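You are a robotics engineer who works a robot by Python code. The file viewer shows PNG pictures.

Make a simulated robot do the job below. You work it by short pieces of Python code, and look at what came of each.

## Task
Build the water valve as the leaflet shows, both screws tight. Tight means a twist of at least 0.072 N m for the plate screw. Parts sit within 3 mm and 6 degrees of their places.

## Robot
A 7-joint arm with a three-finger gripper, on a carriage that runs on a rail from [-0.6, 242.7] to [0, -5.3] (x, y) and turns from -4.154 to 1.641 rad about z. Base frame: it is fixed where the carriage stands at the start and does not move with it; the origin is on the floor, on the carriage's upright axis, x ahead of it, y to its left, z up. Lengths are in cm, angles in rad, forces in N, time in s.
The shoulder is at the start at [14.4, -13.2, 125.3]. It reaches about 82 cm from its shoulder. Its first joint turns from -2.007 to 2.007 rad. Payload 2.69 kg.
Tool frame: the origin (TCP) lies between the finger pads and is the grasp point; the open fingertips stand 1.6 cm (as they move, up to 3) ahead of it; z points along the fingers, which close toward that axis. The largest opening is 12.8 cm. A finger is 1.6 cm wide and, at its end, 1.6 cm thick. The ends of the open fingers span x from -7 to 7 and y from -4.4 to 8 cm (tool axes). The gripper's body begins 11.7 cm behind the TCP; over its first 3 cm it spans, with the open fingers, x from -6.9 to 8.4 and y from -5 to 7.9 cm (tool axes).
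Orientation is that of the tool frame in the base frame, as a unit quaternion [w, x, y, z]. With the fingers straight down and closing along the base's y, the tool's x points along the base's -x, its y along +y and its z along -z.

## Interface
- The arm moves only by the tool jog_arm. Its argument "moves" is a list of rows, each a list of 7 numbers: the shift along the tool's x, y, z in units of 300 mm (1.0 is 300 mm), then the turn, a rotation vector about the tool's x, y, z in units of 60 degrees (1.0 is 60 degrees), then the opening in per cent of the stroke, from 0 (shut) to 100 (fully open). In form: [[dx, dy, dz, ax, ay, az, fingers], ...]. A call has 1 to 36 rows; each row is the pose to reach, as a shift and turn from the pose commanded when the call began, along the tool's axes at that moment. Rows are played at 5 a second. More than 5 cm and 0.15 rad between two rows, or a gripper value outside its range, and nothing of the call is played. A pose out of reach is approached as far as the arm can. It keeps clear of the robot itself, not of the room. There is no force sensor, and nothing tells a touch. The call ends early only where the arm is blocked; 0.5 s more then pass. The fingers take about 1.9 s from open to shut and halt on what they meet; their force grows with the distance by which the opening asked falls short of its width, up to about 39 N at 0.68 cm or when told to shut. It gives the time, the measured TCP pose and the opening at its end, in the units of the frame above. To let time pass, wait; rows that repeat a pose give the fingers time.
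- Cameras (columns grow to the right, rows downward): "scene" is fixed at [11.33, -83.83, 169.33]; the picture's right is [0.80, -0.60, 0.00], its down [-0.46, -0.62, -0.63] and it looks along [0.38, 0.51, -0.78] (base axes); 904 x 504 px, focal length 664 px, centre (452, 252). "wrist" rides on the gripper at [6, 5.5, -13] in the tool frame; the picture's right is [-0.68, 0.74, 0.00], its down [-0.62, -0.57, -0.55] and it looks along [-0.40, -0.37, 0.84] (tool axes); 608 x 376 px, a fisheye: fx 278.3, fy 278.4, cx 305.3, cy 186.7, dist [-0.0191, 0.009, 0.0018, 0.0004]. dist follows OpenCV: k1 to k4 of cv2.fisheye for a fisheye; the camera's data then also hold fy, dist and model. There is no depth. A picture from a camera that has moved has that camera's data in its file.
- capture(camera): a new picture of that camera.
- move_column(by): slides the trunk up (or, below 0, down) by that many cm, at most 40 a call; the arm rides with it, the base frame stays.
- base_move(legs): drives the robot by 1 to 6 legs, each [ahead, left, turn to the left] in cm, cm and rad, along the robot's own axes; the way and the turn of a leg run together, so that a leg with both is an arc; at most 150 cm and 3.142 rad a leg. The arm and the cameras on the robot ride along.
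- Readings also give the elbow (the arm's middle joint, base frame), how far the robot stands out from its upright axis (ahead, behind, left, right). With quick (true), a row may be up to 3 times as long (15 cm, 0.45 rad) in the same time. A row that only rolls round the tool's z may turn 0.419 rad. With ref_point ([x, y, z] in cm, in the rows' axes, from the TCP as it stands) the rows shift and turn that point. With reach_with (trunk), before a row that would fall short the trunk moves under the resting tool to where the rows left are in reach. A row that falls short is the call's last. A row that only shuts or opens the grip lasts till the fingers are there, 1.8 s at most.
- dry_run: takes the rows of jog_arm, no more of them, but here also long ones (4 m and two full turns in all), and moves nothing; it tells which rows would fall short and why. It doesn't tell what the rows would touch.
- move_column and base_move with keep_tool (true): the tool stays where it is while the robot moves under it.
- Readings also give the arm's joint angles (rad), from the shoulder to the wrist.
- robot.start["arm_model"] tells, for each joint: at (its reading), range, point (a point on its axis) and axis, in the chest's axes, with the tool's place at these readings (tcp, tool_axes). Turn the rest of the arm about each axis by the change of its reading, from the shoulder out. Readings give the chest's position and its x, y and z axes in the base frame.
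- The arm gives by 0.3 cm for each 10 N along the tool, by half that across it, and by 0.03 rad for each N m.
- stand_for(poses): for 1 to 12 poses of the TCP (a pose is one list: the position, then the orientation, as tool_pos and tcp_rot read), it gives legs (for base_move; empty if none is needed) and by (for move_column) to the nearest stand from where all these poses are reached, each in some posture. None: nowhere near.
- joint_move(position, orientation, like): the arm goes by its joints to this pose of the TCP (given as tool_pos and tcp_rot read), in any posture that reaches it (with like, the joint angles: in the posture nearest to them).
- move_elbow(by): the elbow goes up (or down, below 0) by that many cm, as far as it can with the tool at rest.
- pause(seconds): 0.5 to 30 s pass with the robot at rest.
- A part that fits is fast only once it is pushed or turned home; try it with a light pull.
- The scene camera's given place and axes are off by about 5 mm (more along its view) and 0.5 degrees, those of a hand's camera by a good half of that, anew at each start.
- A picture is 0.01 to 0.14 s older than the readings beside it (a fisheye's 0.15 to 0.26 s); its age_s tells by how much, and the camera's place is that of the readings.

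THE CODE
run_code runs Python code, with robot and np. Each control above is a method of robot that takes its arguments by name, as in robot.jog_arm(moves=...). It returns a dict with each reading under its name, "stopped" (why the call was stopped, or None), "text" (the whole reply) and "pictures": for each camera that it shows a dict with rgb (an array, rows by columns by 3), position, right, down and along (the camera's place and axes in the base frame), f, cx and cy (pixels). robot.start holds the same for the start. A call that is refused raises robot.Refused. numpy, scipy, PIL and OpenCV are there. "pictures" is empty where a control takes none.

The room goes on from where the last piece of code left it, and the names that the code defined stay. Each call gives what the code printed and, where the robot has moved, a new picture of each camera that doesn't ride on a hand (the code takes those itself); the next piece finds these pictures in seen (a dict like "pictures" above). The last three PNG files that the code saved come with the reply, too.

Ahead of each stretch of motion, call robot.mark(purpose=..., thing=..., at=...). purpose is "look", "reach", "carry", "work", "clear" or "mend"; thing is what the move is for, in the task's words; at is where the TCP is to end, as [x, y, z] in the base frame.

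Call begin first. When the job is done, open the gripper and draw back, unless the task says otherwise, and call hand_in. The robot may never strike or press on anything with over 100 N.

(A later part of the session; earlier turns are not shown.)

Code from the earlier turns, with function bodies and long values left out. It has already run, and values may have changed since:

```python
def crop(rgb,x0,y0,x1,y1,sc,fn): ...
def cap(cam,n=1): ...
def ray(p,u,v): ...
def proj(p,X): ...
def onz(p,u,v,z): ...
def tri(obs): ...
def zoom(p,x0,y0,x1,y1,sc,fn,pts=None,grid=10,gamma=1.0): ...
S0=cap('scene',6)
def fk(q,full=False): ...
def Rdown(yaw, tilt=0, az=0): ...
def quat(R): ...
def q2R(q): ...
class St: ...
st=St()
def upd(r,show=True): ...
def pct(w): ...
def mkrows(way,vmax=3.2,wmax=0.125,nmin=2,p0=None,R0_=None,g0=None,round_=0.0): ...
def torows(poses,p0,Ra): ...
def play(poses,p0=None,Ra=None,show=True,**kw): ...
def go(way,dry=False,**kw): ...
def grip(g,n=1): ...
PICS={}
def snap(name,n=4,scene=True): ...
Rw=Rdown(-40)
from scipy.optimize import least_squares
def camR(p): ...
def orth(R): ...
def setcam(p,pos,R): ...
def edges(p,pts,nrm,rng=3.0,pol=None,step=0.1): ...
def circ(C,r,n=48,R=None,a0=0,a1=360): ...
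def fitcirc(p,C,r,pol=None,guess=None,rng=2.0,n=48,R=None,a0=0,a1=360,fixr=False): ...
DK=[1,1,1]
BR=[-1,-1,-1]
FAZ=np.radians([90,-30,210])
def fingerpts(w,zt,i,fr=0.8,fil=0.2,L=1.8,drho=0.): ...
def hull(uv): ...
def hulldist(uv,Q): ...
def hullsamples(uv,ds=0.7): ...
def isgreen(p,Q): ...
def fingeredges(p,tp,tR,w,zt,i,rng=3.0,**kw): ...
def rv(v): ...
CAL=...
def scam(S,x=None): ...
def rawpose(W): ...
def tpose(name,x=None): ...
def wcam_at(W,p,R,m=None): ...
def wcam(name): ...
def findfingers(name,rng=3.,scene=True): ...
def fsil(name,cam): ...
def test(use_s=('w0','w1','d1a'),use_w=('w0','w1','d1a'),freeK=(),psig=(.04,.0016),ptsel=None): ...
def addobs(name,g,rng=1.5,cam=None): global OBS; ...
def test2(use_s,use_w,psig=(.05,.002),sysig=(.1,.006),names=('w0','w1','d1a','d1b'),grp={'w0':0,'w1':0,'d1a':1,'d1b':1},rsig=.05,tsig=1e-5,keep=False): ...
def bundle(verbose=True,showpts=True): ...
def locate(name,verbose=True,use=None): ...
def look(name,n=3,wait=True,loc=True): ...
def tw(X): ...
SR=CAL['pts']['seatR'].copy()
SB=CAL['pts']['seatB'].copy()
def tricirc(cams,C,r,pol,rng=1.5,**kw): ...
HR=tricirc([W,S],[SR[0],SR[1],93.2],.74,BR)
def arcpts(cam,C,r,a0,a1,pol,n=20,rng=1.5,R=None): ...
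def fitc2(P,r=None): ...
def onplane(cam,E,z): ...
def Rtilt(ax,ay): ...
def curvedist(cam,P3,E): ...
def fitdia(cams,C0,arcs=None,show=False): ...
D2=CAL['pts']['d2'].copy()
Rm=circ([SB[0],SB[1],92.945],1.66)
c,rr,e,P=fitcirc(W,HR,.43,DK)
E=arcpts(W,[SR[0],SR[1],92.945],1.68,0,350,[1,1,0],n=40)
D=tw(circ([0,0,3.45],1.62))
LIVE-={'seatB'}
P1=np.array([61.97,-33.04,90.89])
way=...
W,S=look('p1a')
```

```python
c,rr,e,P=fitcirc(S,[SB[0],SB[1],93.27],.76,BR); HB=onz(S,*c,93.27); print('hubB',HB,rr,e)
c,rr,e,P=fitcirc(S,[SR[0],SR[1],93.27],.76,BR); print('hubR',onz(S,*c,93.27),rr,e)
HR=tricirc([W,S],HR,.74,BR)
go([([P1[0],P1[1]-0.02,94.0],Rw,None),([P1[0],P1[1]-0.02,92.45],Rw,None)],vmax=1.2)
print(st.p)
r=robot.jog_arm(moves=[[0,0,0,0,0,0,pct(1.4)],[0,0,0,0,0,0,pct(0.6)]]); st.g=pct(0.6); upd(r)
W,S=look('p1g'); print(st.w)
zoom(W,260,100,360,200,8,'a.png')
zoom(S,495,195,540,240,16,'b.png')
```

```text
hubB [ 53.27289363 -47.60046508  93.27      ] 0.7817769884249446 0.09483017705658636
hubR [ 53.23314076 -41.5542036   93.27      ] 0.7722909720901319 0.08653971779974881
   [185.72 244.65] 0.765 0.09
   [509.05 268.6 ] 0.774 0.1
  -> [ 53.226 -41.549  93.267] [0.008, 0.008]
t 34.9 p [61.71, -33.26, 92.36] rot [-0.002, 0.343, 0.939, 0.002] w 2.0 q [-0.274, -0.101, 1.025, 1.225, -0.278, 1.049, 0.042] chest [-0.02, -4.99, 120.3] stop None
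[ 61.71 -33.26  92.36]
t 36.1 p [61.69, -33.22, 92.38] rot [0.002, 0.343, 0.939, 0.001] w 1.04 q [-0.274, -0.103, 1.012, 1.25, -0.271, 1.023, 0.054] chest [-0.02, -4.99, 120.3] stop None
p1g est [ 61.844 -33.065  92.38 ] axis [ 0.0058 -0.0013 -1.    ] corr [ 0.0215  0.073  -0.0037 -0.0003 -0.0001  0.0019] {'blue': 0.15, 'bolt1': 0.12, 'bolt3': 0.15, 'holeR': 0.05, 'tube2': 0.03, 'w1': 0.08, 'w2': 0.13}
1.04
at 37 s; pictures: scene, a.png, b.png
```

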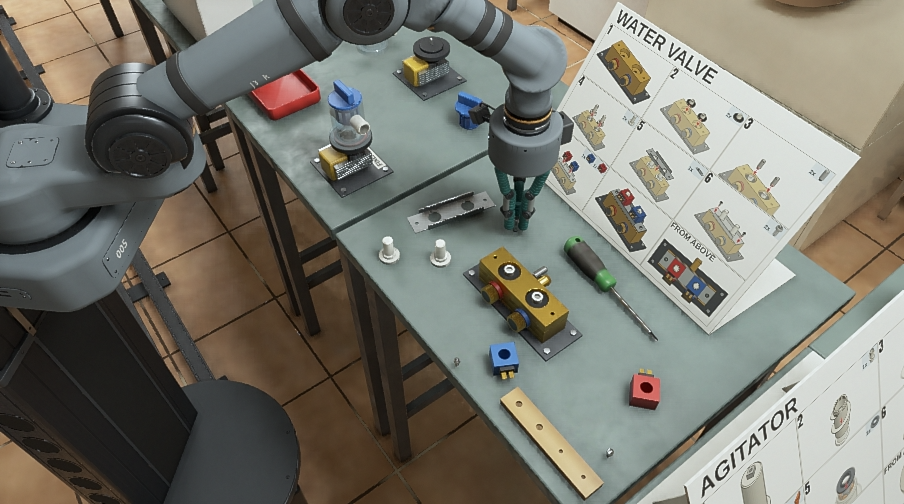

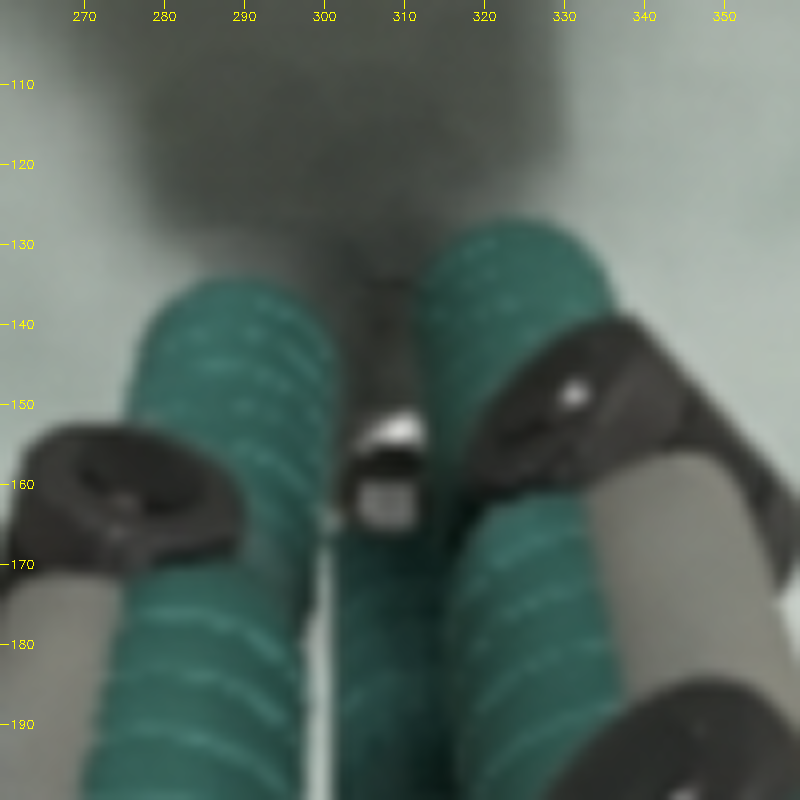

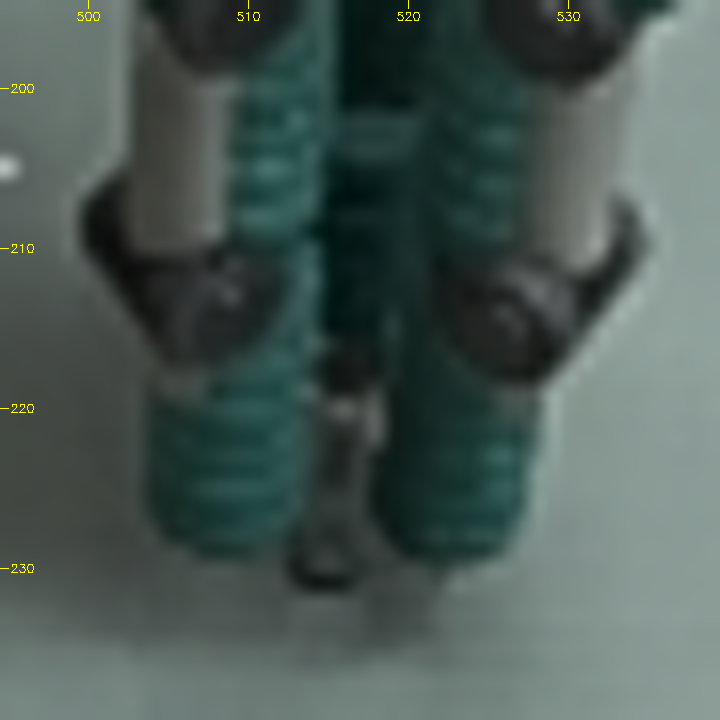

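```python
HB=np.array([53.26,-47.605,93.27]); HR=np.array([53.215,-41.56,93.27]); LP=4.35
robot.mark(purpose='carry',thing='standing plunger',at=[HB[0],HB[1],97.2])
go([([P1[0]-.1,P1[1]-.1,96.0],Rw,None),([60.5,-35.5,99.2],Rw,None),([54.2,-46.2,99.4],Rw,None),([HB[0],HB[1],98.1],Rw,None)],vmax=2.8)
W,S=look('p1p')
def plunger_pts(tip,R):  # R[:,2] from tip to top
    return np.vstack([circ(tip,.36,24,R),circ(tip+R[:,2]*.5,.5,24,R),circ(tip+R[:,2]*2.86,.5,24,R)])
Rup=st.R@np.diag([1,-1,-1]); PP=plunger_pts(tw([0,0,LP]),Rup); print(tw([0,0,LP]),HB)
zoom(W,280,110,340,180,14,'a.png',pts=np.vstack([proj(W,PP),proj(W,circ(HB,.74))]),gamma=.7)
zoom(S,520,270,560,310,22,'b.png',pts=np.vstack([proj(S,PP),proj(S,circ(HB,.74))]),gamma=.7)
```

```text
t 39.0 p [53.36, -47.5, 98.05] rot [-0.003, 0.342, 0.94, -0.001] w 1.04 q [-0.068, -0.021, 0.915, 1.196, -0.339, 1.215, -0.293] chest [-0.03, -5.0, 120.3] stop None
p1p est [ 53.49  -47.539  98.083] axis [-0.0051 -0.0034 -1.    ] corr [ 0.0195 -0.0414  0.0092 -0.0005 -0.0001  0.0008] {'blue': 0.01, 'w1': 0.15, 'w2': 0.04, 'w3': 0.12}
[ 53.4677365  -47.55396686  93.73307711] [ 53.26  -47.605  93.27 ]
at 40 s; pictures: scene, a.png, b.png
```

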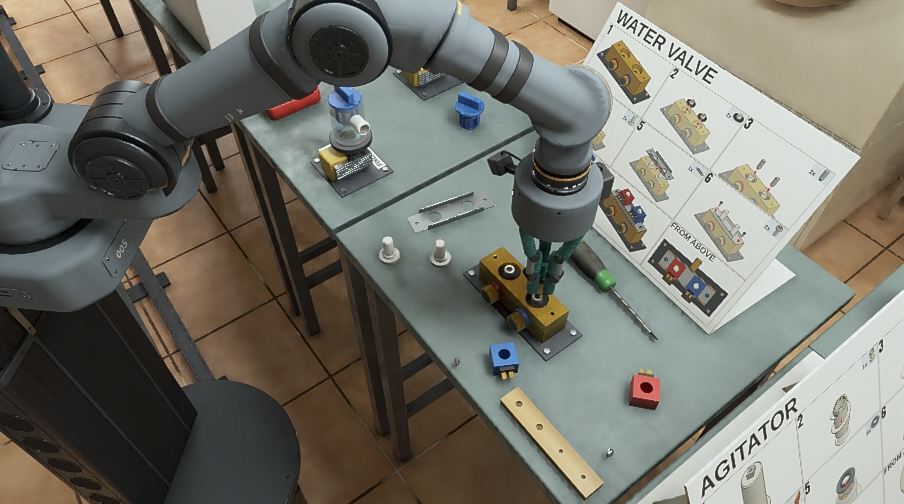

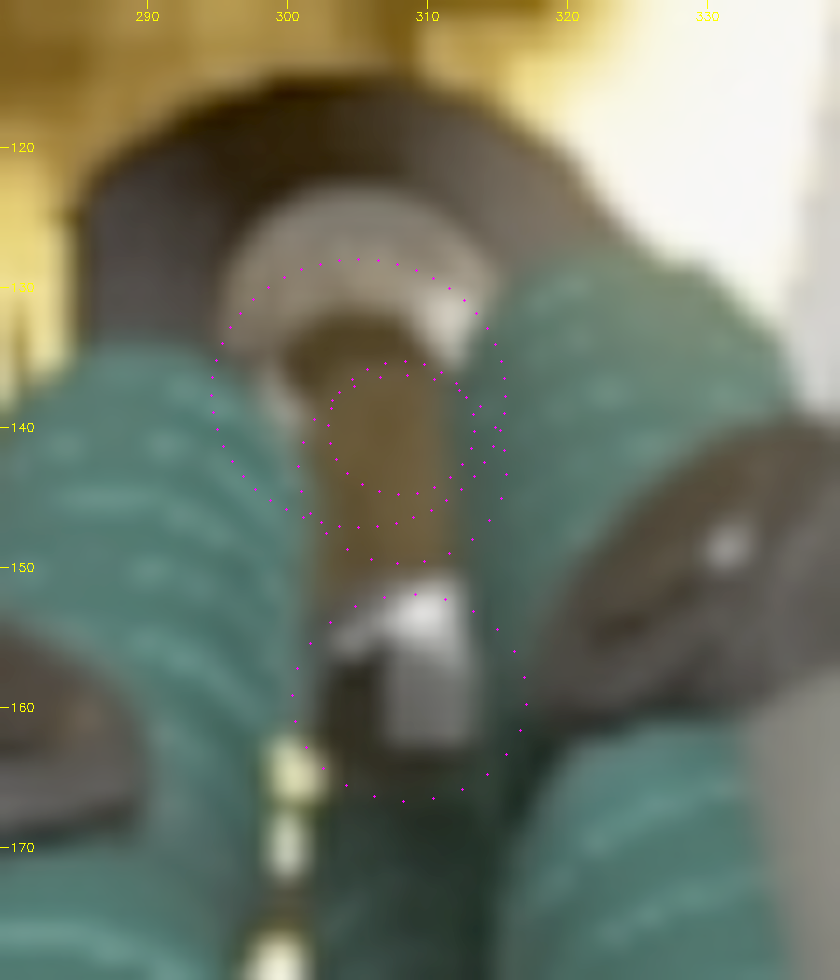

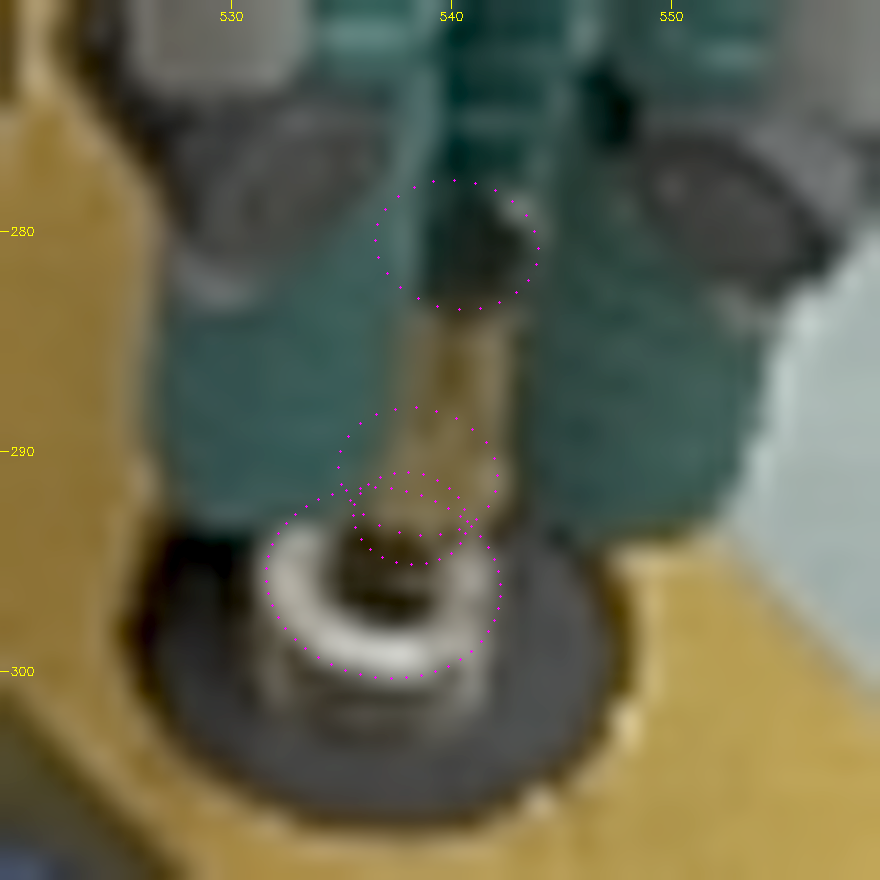

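```python
def place(Pt,X,R):  # TCP so that tool point Pt lands on X
    return np.asarray(X,float)-R@np.asarray(Pt,float)
go([(place([0,0,LP],HB+[0,0,.14],Rw),Rw,None)],vmax=.5)
W,S=look('p1q'); e=tw([0,0,LP])-HB; print('err',e)
if np.hypot(e[0],e[1])<0.09:
    go([(place([0,0,LP],HB+[e[0]*.5,e[1]*.5,-.52],Rw),Rw,None)],vmax=.3)
    W,S=look('p1r'); print('err',tw([0,0,LP])-HB)
Rup=st.R@np.diag([1,-1,-1]); PP=plunger_pts(tw([0,0,LP]),Rup)
zoom(W,280,110,340,180,12,'a.png',pts=np.vstack([proj(W,PP),proj(W,circ(HB,.74))]),gamma=.7)
zoom(S,520,270,560,310,20,'b.png',pts=np.vstack([proj(S,PP),proj(S,circ(HB,.74))]),gamma=.7)
```

```text
t 40.5 p [53.16, -47.77, 97.71] rot [-0.002, 0.343, 0.939, 0.003] w 1.04 q [-0.061, -0.019, 0.918, 1.203, -0.326, 1.204, -0.302] chest [-0.01, -4.98, 120.3] stop None
p1q est [ 53.237 -47.781  97.756] axis [-0.0022  0.0032 -1.    ] corr [ 0.0175 -0.0041  0.0484 -0.003   0.0008  0.0025] {'blue': 0.22, 'w1': 0.09, 'w2': 0.25, 'w3': 0.02}
err [-0.03213923 -0.16195246  0.13567516]
at 41 s; pictures: scene, a.png, b.png
```

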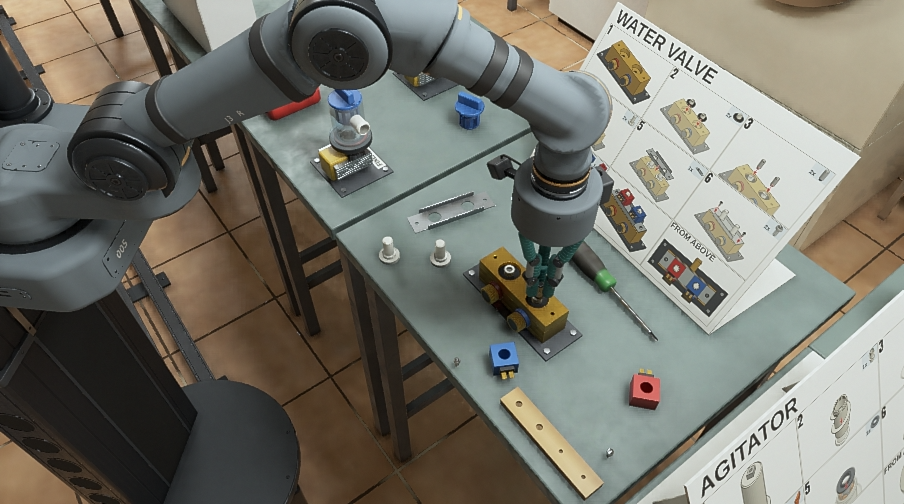

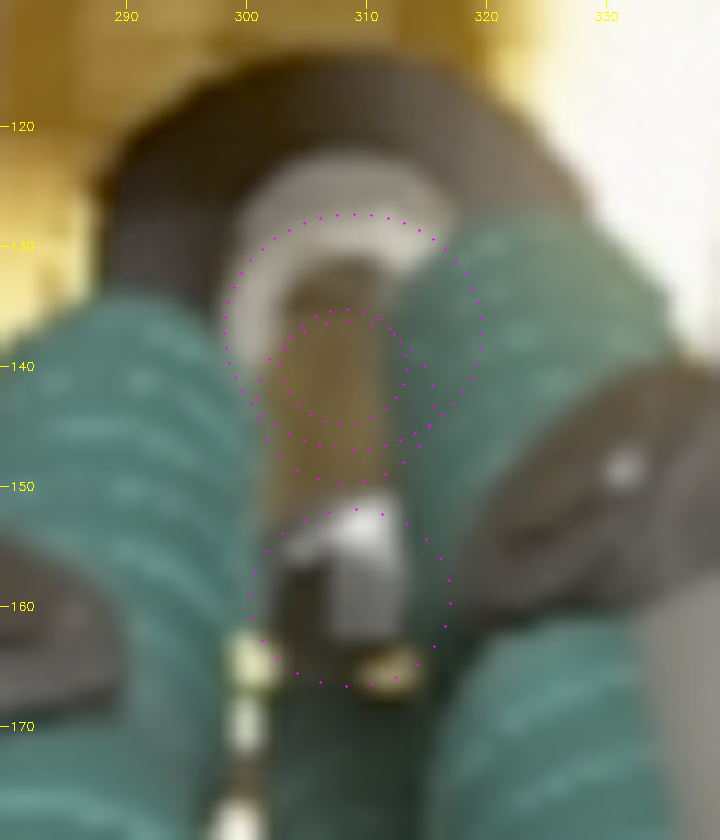

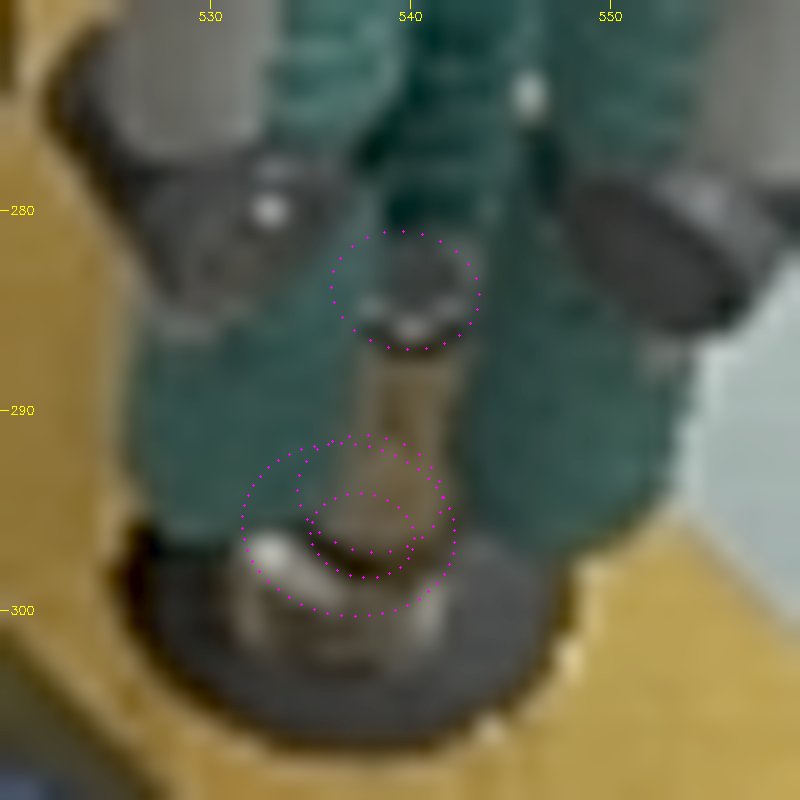

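```python
p=st.p.copy(); d=np.array([0.025,0.135,0])
poses=[(p+d,st.R,st.g),(p+d+[0,0,-.08],st.R,st.g),(p+d+[0,0,-.25],st.R,st.g),(p+d+[0,0,-.45],st.R,st.g),(p+d+[0,0,-.66],st.R,st.g)]
play(poses)
W,S=look('p1r'); print('err',tw([0,0,LP])-HB)
Rup=st.R@np.diag([1,-1,-1]); PP=plunger_pts(tw([0,0,LP]),Rup)
zoom(W,280,110,340,180,12,'a.png',pts=np.vstack([proj(W,PP),proj(W,circ(HB,.74))]),gamma=.7)
zoom(S,520,270,560,310,20,'b.png',pts=np.vstack([proj(S,PP),proj(S,circ(HB,.74))]),gamma=.7)
```

```text
t 42.2 p [53.21, -47.61, 97.17] rot [-0.002, 0.343, 0.939, 0.003] w 1.04 q [-0.065, -0.019, 0.923, 1.216, -0.318, 1.178, -0.291] chest [-0.03, -5.0, 120.3] stop None
p1r est [ 53.26  -47.562  97.193] axis [-0.001   0.0039 -1.    ] corr [-0.0072 -0.0222  0.0482 -0.0016  0.0011  0.003 ] {'blue': 0.13, 'w1': 0.18, 'w2': 0.07, 'w3': 0.09}
err [-0.00422448  0.05941557 -0.42714504]
at 43 s; pictures: scene, a.png, b.png
```

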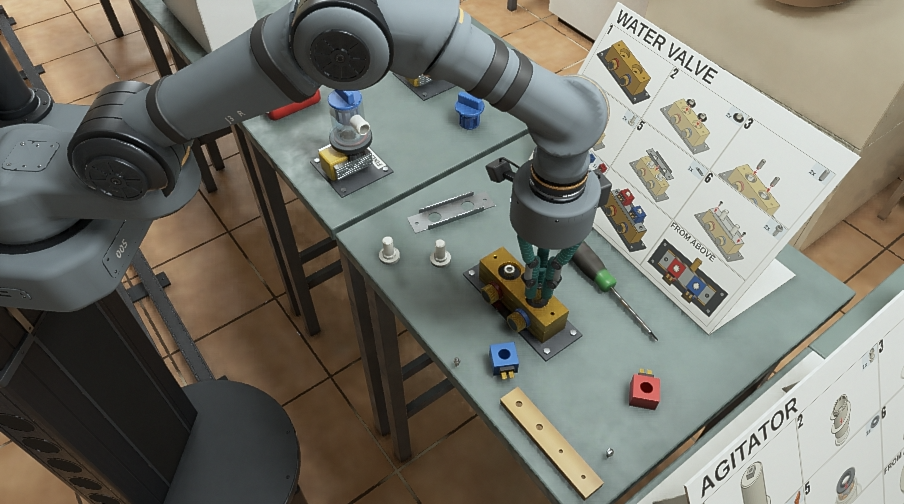

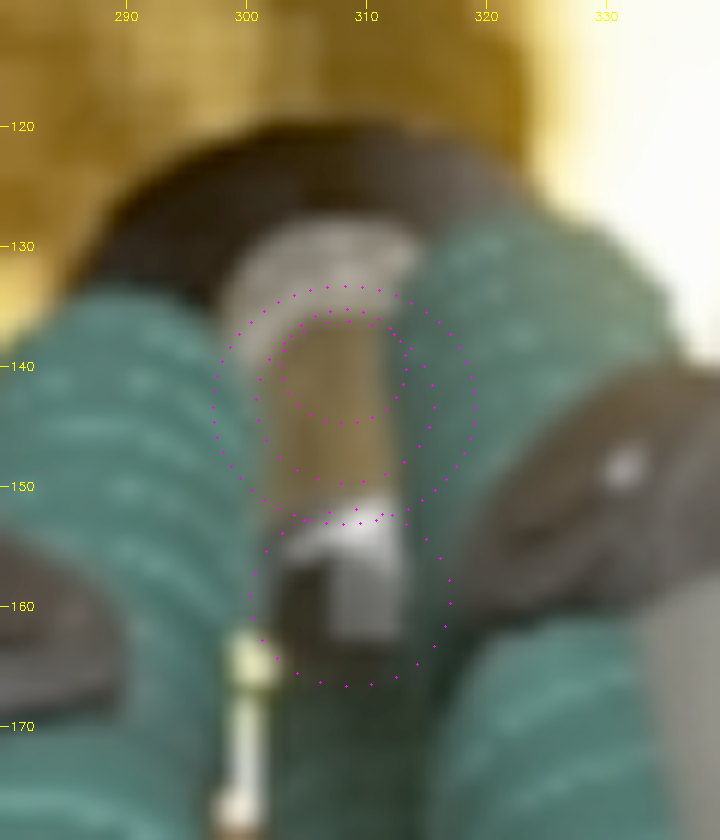

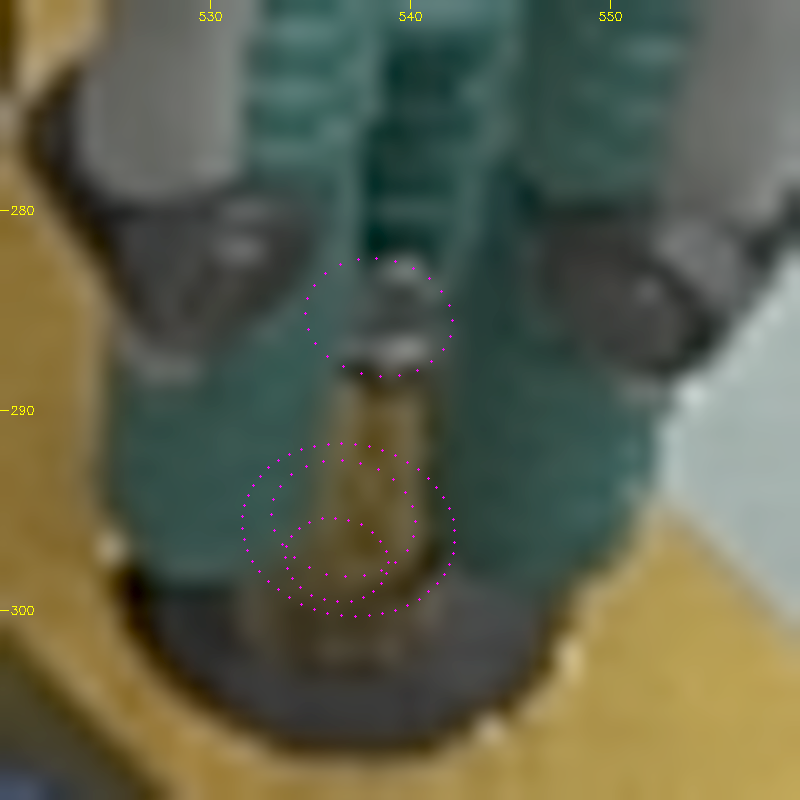

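```python
robot.mark(purpose='work',thing='standing plunger',at=[HB[0],HB[1],97.1])
p=st.p.copy()
play([(p+[0,-.02,-.12],st.R,st.g),(p+[0,-.04,-.26],st.R,st.g)])
W,S=look('p1s'); print('err',tw([0,0,LP])-HB)
Rup=st.R@np.diag([1,-1,-1]); PP=plunger_pts(tw([0,0,LP]),Rup)
zoom(W,280,110,340,180,12,'a.png',pts=np.vstack([proj(W,PP),proj(W,circ(HB,.74))]),gamma=.7)
# geometry for the lying plunger
Wp=wcam('d1p'); Wq=wcam('d1q'); Wr=wcam('d2p'); zc=88.53
print('tip',onz(Wp,354.3,131.6,zc),'shoulder',onz(Wp,360.8,132.3,zc),'end',onz(Wp,387.6,135.2,zc))
zoom(Wr,335,25,425,125,10,'b.png')
zoom(Wp,330,105,420,205,10,'c.png')
```

```text
t 43.2 p [53.19, -47.6, 97.15] rot [-0.001, 0.343, 0.939, 0.003] w 1.04 q [-0.065, -0.019, 0.925, 1.218, -0.316, 1.175, -0.291] chest [-0.06, -4.94, 120.31] stop None
p1s est [ 53.264 -47.579  97.197] axis [ 0.0013  0.0048 -1.    ] corr [-0.0233  0.0548  0.0048 -0.      0.0003  0.0023] {'blue': 0.29, 'w1': 0.2, 'w2': 0.03, 'w3': 0.12}
err [ 0.01013617  0.04670119 -0.42268553]
tip [ 57.34637254 -42.21093695  88.53      ] shoulder [ 57.92139527 -42.18655965  88.53      ] end [ 60.36944752 -42.06091312  88.53      ]
at 44 s; pictures: scene, a.png, b.png, c.png
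```

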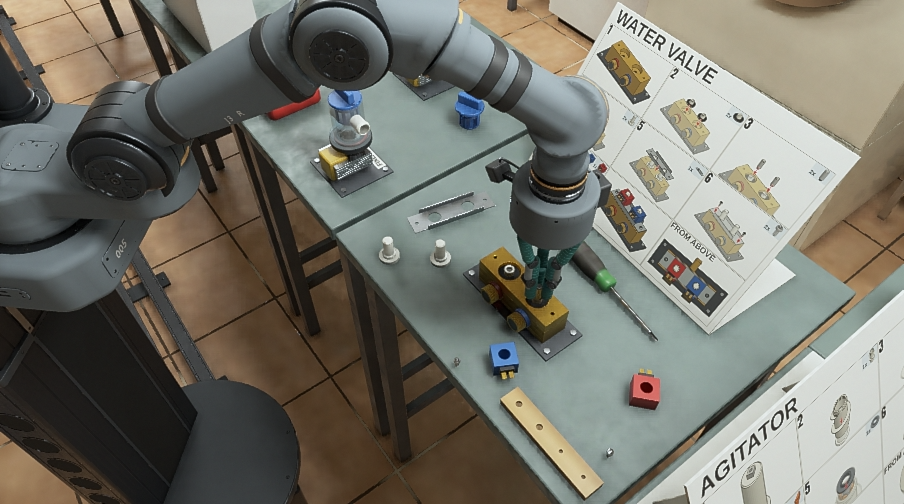

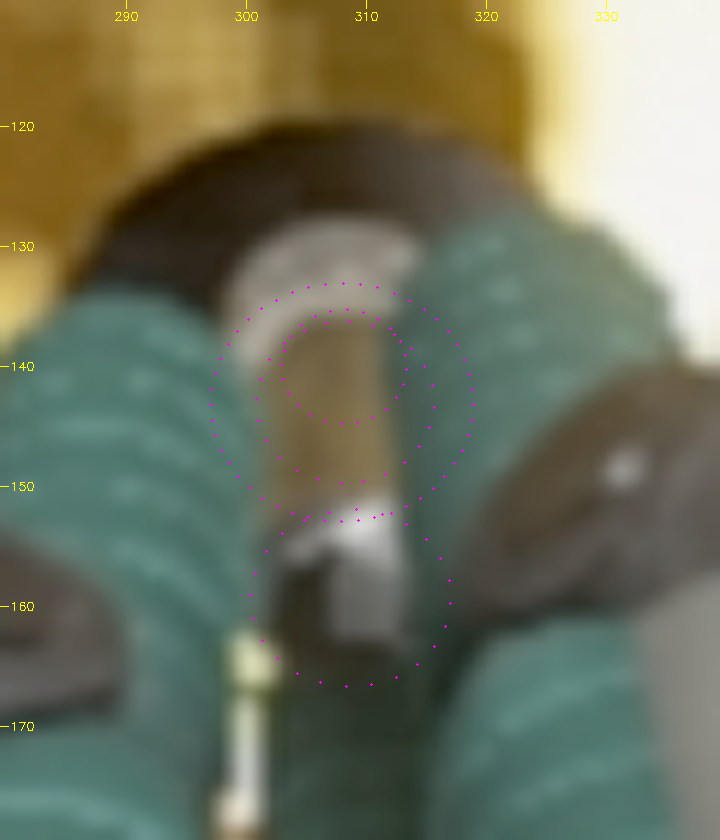

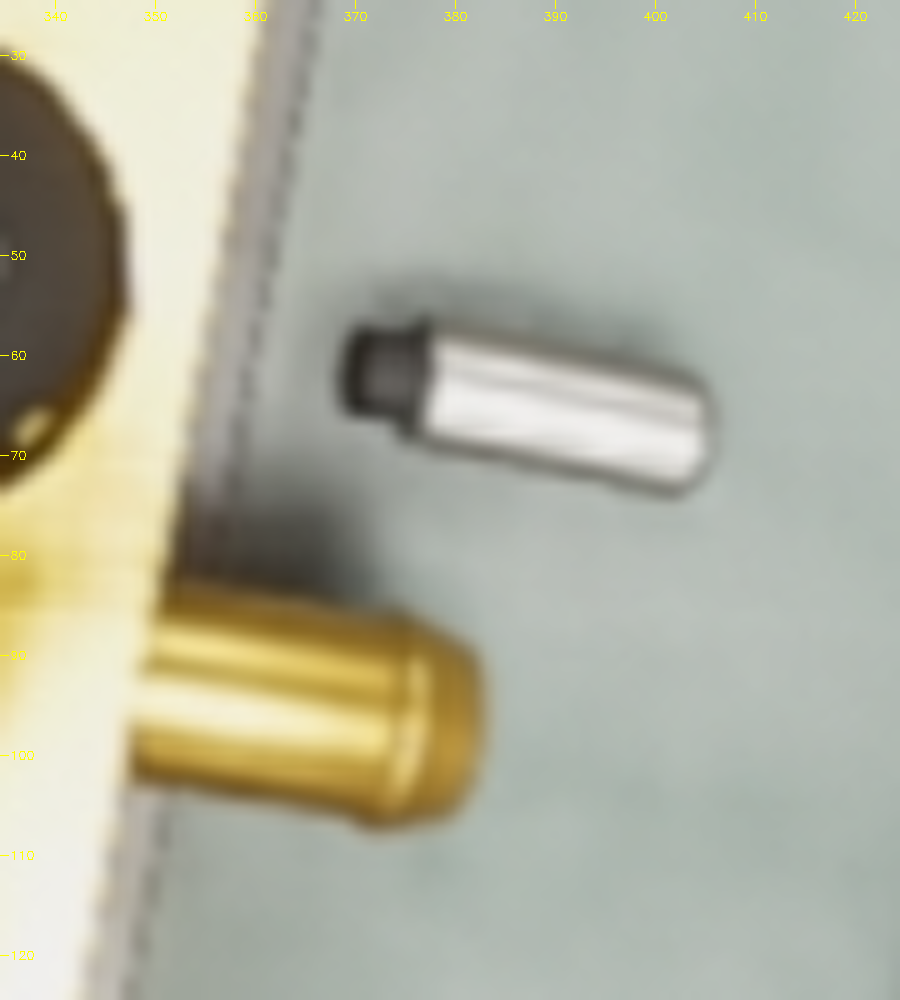

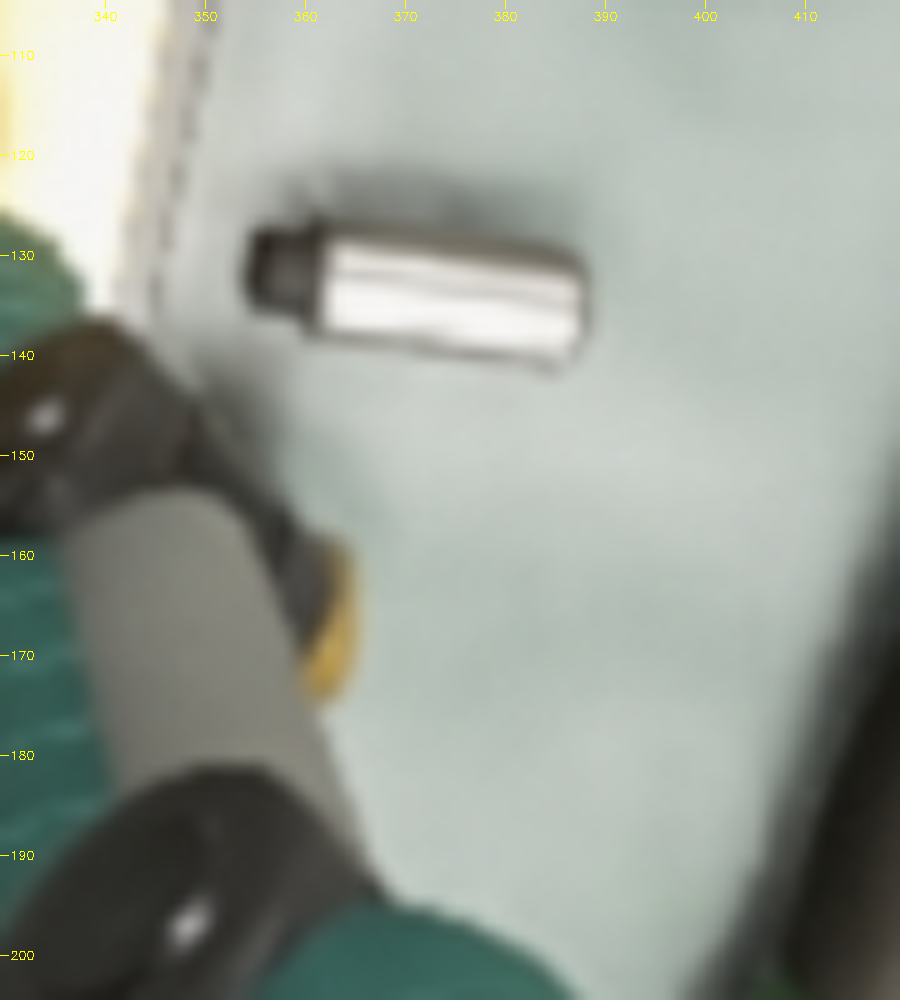

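```python
def fitsil(cams,shape,x0,rng=2.0,iters=3,keep=None,pol=None,fs=.25,minst=8):
    x=np.array(x0,float)
    for it in range(iters):
        data=[]
        for j,cam in enumerate(cams):
            Q,N=hullsamples(proj(cam,shape(x)),0.7); off,stn=edges(cam,Q,N,rng if it==0 else min(rng,1.3),pol); E=Q+off[:,None]*N; k=stn>minst
            if keep is not None: k&=keep(j,cam,E,N)
            data.append(E[k])
        o=least_squares(lambda y:np.concatenate([hulldist(proj(c,shape(y)),E) for c,E in zip(cams,data) if len(E)]),x,loss='soft_l1',f_scale=fs); x=o.x
    return x,data,np.abs(o.fun).mean()
def Raxis(a):
    a=np.asarray(a,float)/np.linalg.norm(a); u=np.cross(a,[0,0,1.]) if abs(a[2])<.9 else np.cross(a,[0,1.,0]); u/=np.linalg.norm(u); return np.c_[u,np.cross(a,u),a]
def lying(x):
    a=np.array([np.cos(x[3]),np.sin(x[3]),0]); R=Raxis(a); t=x[:3]
    return np.vstack([circ(t,.35,24,R),circ(t+a*.52,x[5],24,R),circ(t+a*(x[4]-.1),x[5],24,R),circ(t+a*x[4],x[5]-.1,24,R)])
x,data,e=fitsil([Wp,Wq,Wr],lying,[57.4,-42.2,88.53,.05,2.9,.5]); print(x.round(3),e); PL2=x
print('outlet end',[tri([(Wr,380.5,97.5),(scam(S0),546.5,279.3)])],onz(Wr,383,97.5,90.5),onz(Wr,374,85.3,90.5),onz(Wr,372,107.5,90.5))
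# knuckles
Wg=wcam('p1g'); Sg=scam(PICS['p1g'][1]); pg,Rg=tpose('p1g'); rho=1.04/2+.8
def kn(x,i,s): 
    a=FAZ[i]; return pg+Rg@np.array([(rho+x[0])*np.cos(a)-s*x[2]*np.sin(a),(rho+x[0])*np.sin(a)+s*x[2]*np.cos(a),x[1]])
o=least_squares(lambda x:np.r_[proj(Wg,kn(x,1,1))-[276.5,160.5],proj(Sg,kn(x,1,-1))-[507.6,213.6],proj(Sg,kn(x,2,1))-[526.8,214.3],proj(Wg,kn(x,0,-1))-[328,150]],[.8,0.3,.85]); print(o.x,o.fun.round(1)); KN=o.x
def knuckle(w,i,r=.62,z=None):
    a=FAZ[i]; rr=w/2+.8+KN[0]; c=np.array([rr*np.cos(a),rr*np.sin(a),KN[1] if z is None else z]); t=np.array([-np.sin(a),np.cos(a),0]); R=Raxis(t)
    return np.vstack([circ(c+t*KN[2],r,16,R),circ(c-t*KN[2],r,16,R)])
zoom(Wg,245,115,365,200,10,'a.png',pts=proj(Wg,pg+np.vstack([knuckle(1.04,i) for i in range(3)])@Rg.T))
zoom(Sg,490,190,545,240,18,'b.png',pts=proj(Sg,pg+np.vstack([knuckle(1.04,i) for i in range(3)])@Rg.T))
zoom(Wr,360,45,415,85,18,'c.png',pts=hullsamples(proj(Wr,lying(PL2)))[0])
```

```text
[ 57.393 -42.173  88.486   0.062   2.834   0.475] 0.30359304944423743
outlet end [(array([ 58.31168953, -44.60455722,  90.01404155]), [0.1, 0.1])] [ 58.44896539 -44.49760163  90.5       ] [ 57.55970563 -43.70361243  90.5       ] [ 57.78402285 -45.43292685  90.5       ]
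[ 0.67587485 -1.32488519  0.87416753] [-0.5  0.1  1.   0.5 -1.3  0.5  0.3  0.2]
at 44 s; pictures: a.png, b.png, c.png
```

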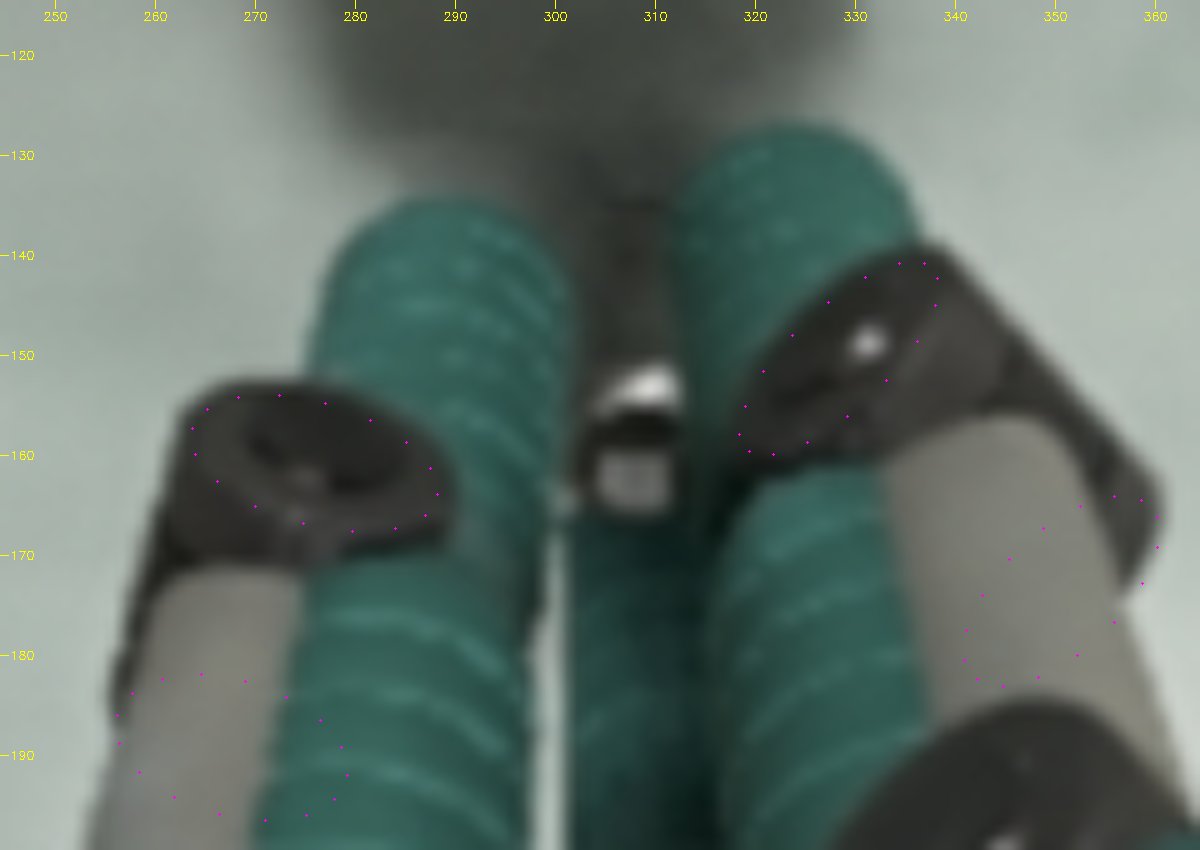

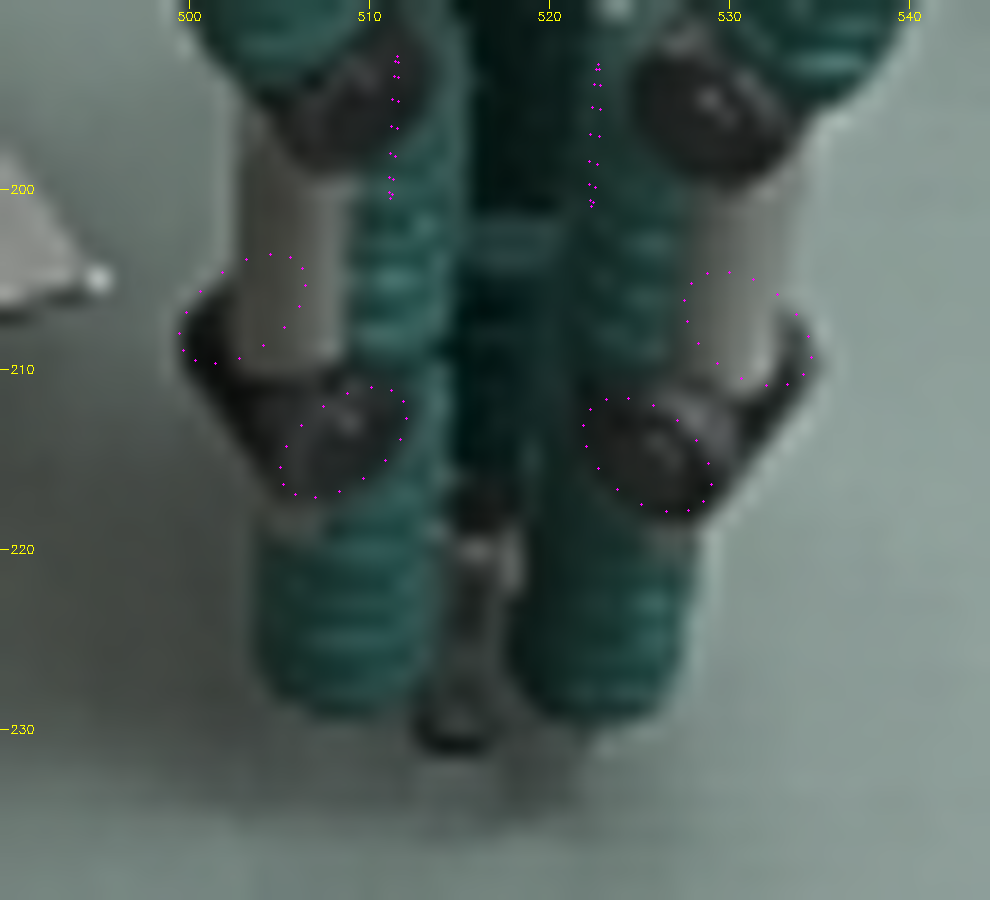

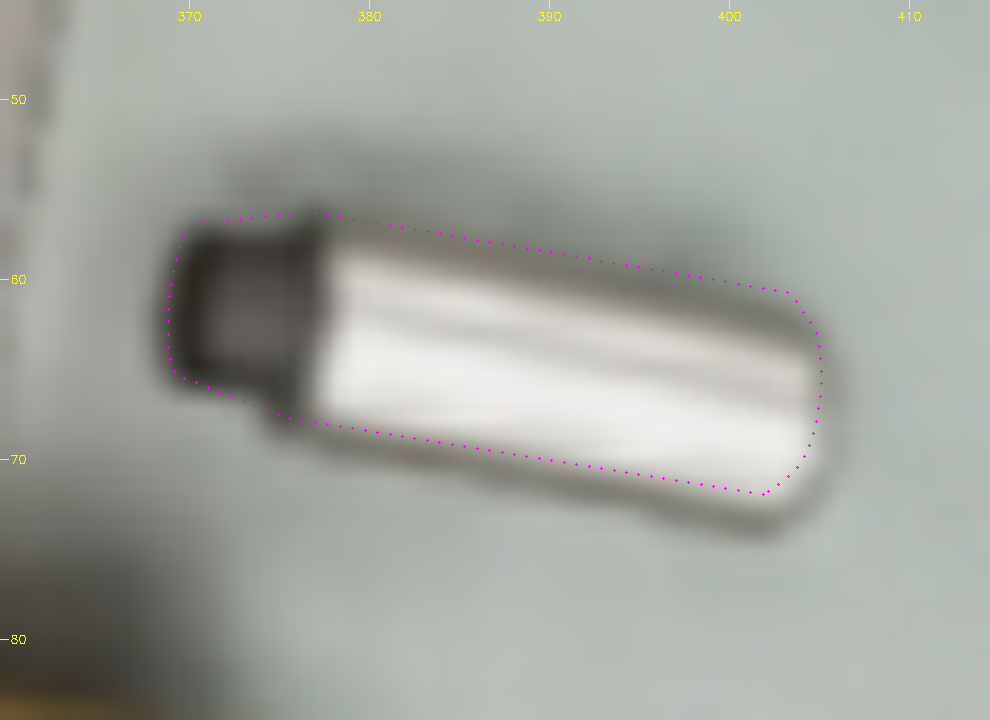

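```python
x,data,e=fitsil([Wp,Wq,Wr],lying,[57.38,-42.22,88.53,.055,2.95,.53],pol=DK,minst=4); print(x.round(3),e); PL2=x
def fitzt(name):
    W=PICS[name][0]; p,R=tpose(name); c=wcam(name); x=np.array([2.9,0.])
    for it in range(2):
        Es=[fingeredges(c,p,R,W['w'],x[0],i,2.,fil=.2,fr=.776,drho=x[1]) for i in range(3)]
        o=least_squares(lambda y:np.concatenate([hulldist(proj(c,p+fingerpts(W['w'],y[0],i,.776,.2,drho=y[1])[0]@R.T),E) for i,E in enumerate(Es) if len(E)]),x,loss='soft_l1',f_scale=.2); x=o.x
    print(name,W['w'],x.round(3),[len(E) for E in Es]); return x
for n in ['d1c','d2a','p1a','d1p','d2p','p1g']: fitzt(n)
aL=np.array([np.cos(PL2[3]),np.sin(PL2[3]),0]); RL=Rdown(-90+np.degrees(PL2[3])); DP=2.2
pinch=PL2[:3]+aL*DP; GL=pinch+aL*0.76; GL[2]=90.93; print('grasp TCP',GL)
robot.mark(purpose='clear',thing='standing plunger',at=[HB[0],HB[1],99.5])
p=st.p.copy()
play([(p+[0,0,.25],st.R,st.g),(p+[0,0,.28],st.R,pct(1.6)),(p+[0,0,.3],st.R,pct(2.1)),(p+[0,0,.4],st.R,pct(2.1))])
robot.mark(purpose='reach',thing='lying plunger',at=GL.tolist())
way=[([HB[0],HB[1],99.7],Rw,None),([55,-46.3,100.2],Rdown(-52),None),([59.8,-42.6,98.5],Rdown(-80),None),([GL[0],GL[1],96.0],RL,None),([GL[0],GL[1],92.7],RL,None)]
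go(way,dry=True)
```

```text
[ 57.393 -42.175  88.558   0.022   2.944   0.591] 0.272303133676076
d1c 2.59 [2.95  0.006] [59, 45, 91]
d2a 2.35 [ 2.937 -0.011] [54, 53, 69]
p1a 2.0 [2.899 0.014] [74, 84, 61]
d1p 1.4 [ 2.816 -0.047] [16, 29, 0]
d2p 1.39 [ 2.773 -0.029] [21, 31, 0]
p1g 1.04 [ 2.791 -0.022] [38, 33, 17]
grasp TCP [ 60.35232871 -42.10963826  90.93      ]
t 45.0 p [53.1, -47.66, 97.1] rot [-0.001, 0.343, 0.939, 0.003] w 2.08 q [-0.061, -0.017, 0.92, 1.222, -0.314, 1.175, -0.295] chest [-0.02, -4.99, 120.3] stop None
11 rows; every row is in reach
at 45 s; pictures: scene
```

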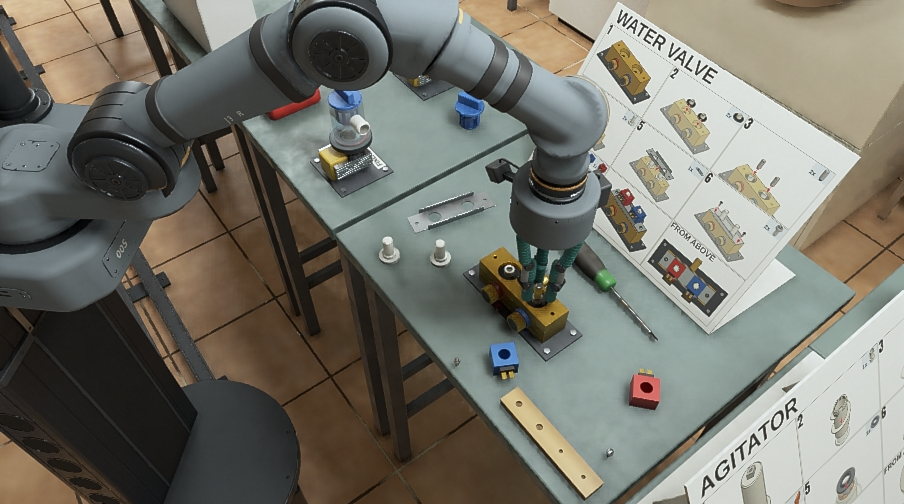

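```python
PL2=np.array([57.38,-42.22,88.53,0.052,2.92,.51])
aL=np.array([np.cos(PL2[3]),np.sin(PL2[3]),0]); RL=Rdown(-90+np.degrees(PL2[3]))
pinch=PL2[:3]+aL*DP; GL=pinch+aL*0.76; GL[2]=90.93
way=[([HB[0]-.05,HB[1],99.7],Rw,None),([55,-46.3,100.2],Rdown(-52),None),([59.8,-42.6,98.5],Rdown(-80),None),([GL[0],GL[1],96.0],RL,None),([GL[0],GL[1],92.5],RL,None)]
go(way,vmax=2.5)
W,S=look('p2a')
PB=plunger_pts(HB+[0,0,-.42],np.eye(3))
zoom(W,250,100,370,200,10,'a.png',pts=hullsamples(proj(W,lying(PL2)))[0])
zoom(W,0,0,608,376,2.4,'b.png',pts=proj(W,PB),grid=50)
zoom(S,495,240,570,315,14,'c.png',pts=proj(S,PB))
```

```text
t 47.8 p [60.5, -42.16, 92.56] rot [0.0, 0.688, 0.726, -0.002] w 2.08 q [-0.264, 0.059, 1.129, 0.97, -0.342, 1.225, 0.637] chest [-0.02, -4.99, 120.3] stop None
p2a est [ 60.504 -42.075  92.666] axis [-0.0011 -0.0047 -1.    ] corr [ 0.019   0.137   0.0425 -0.0013  0.0002  0.0013] {'blue': 0.14, 'bolt1': 0.16, 'bolt3': 0.31, 'holeR': 0.25, 'w1': 0.05, 'w2': 0.35}
at 48 s; pictures: scene, a.png, b.png, c.png
```

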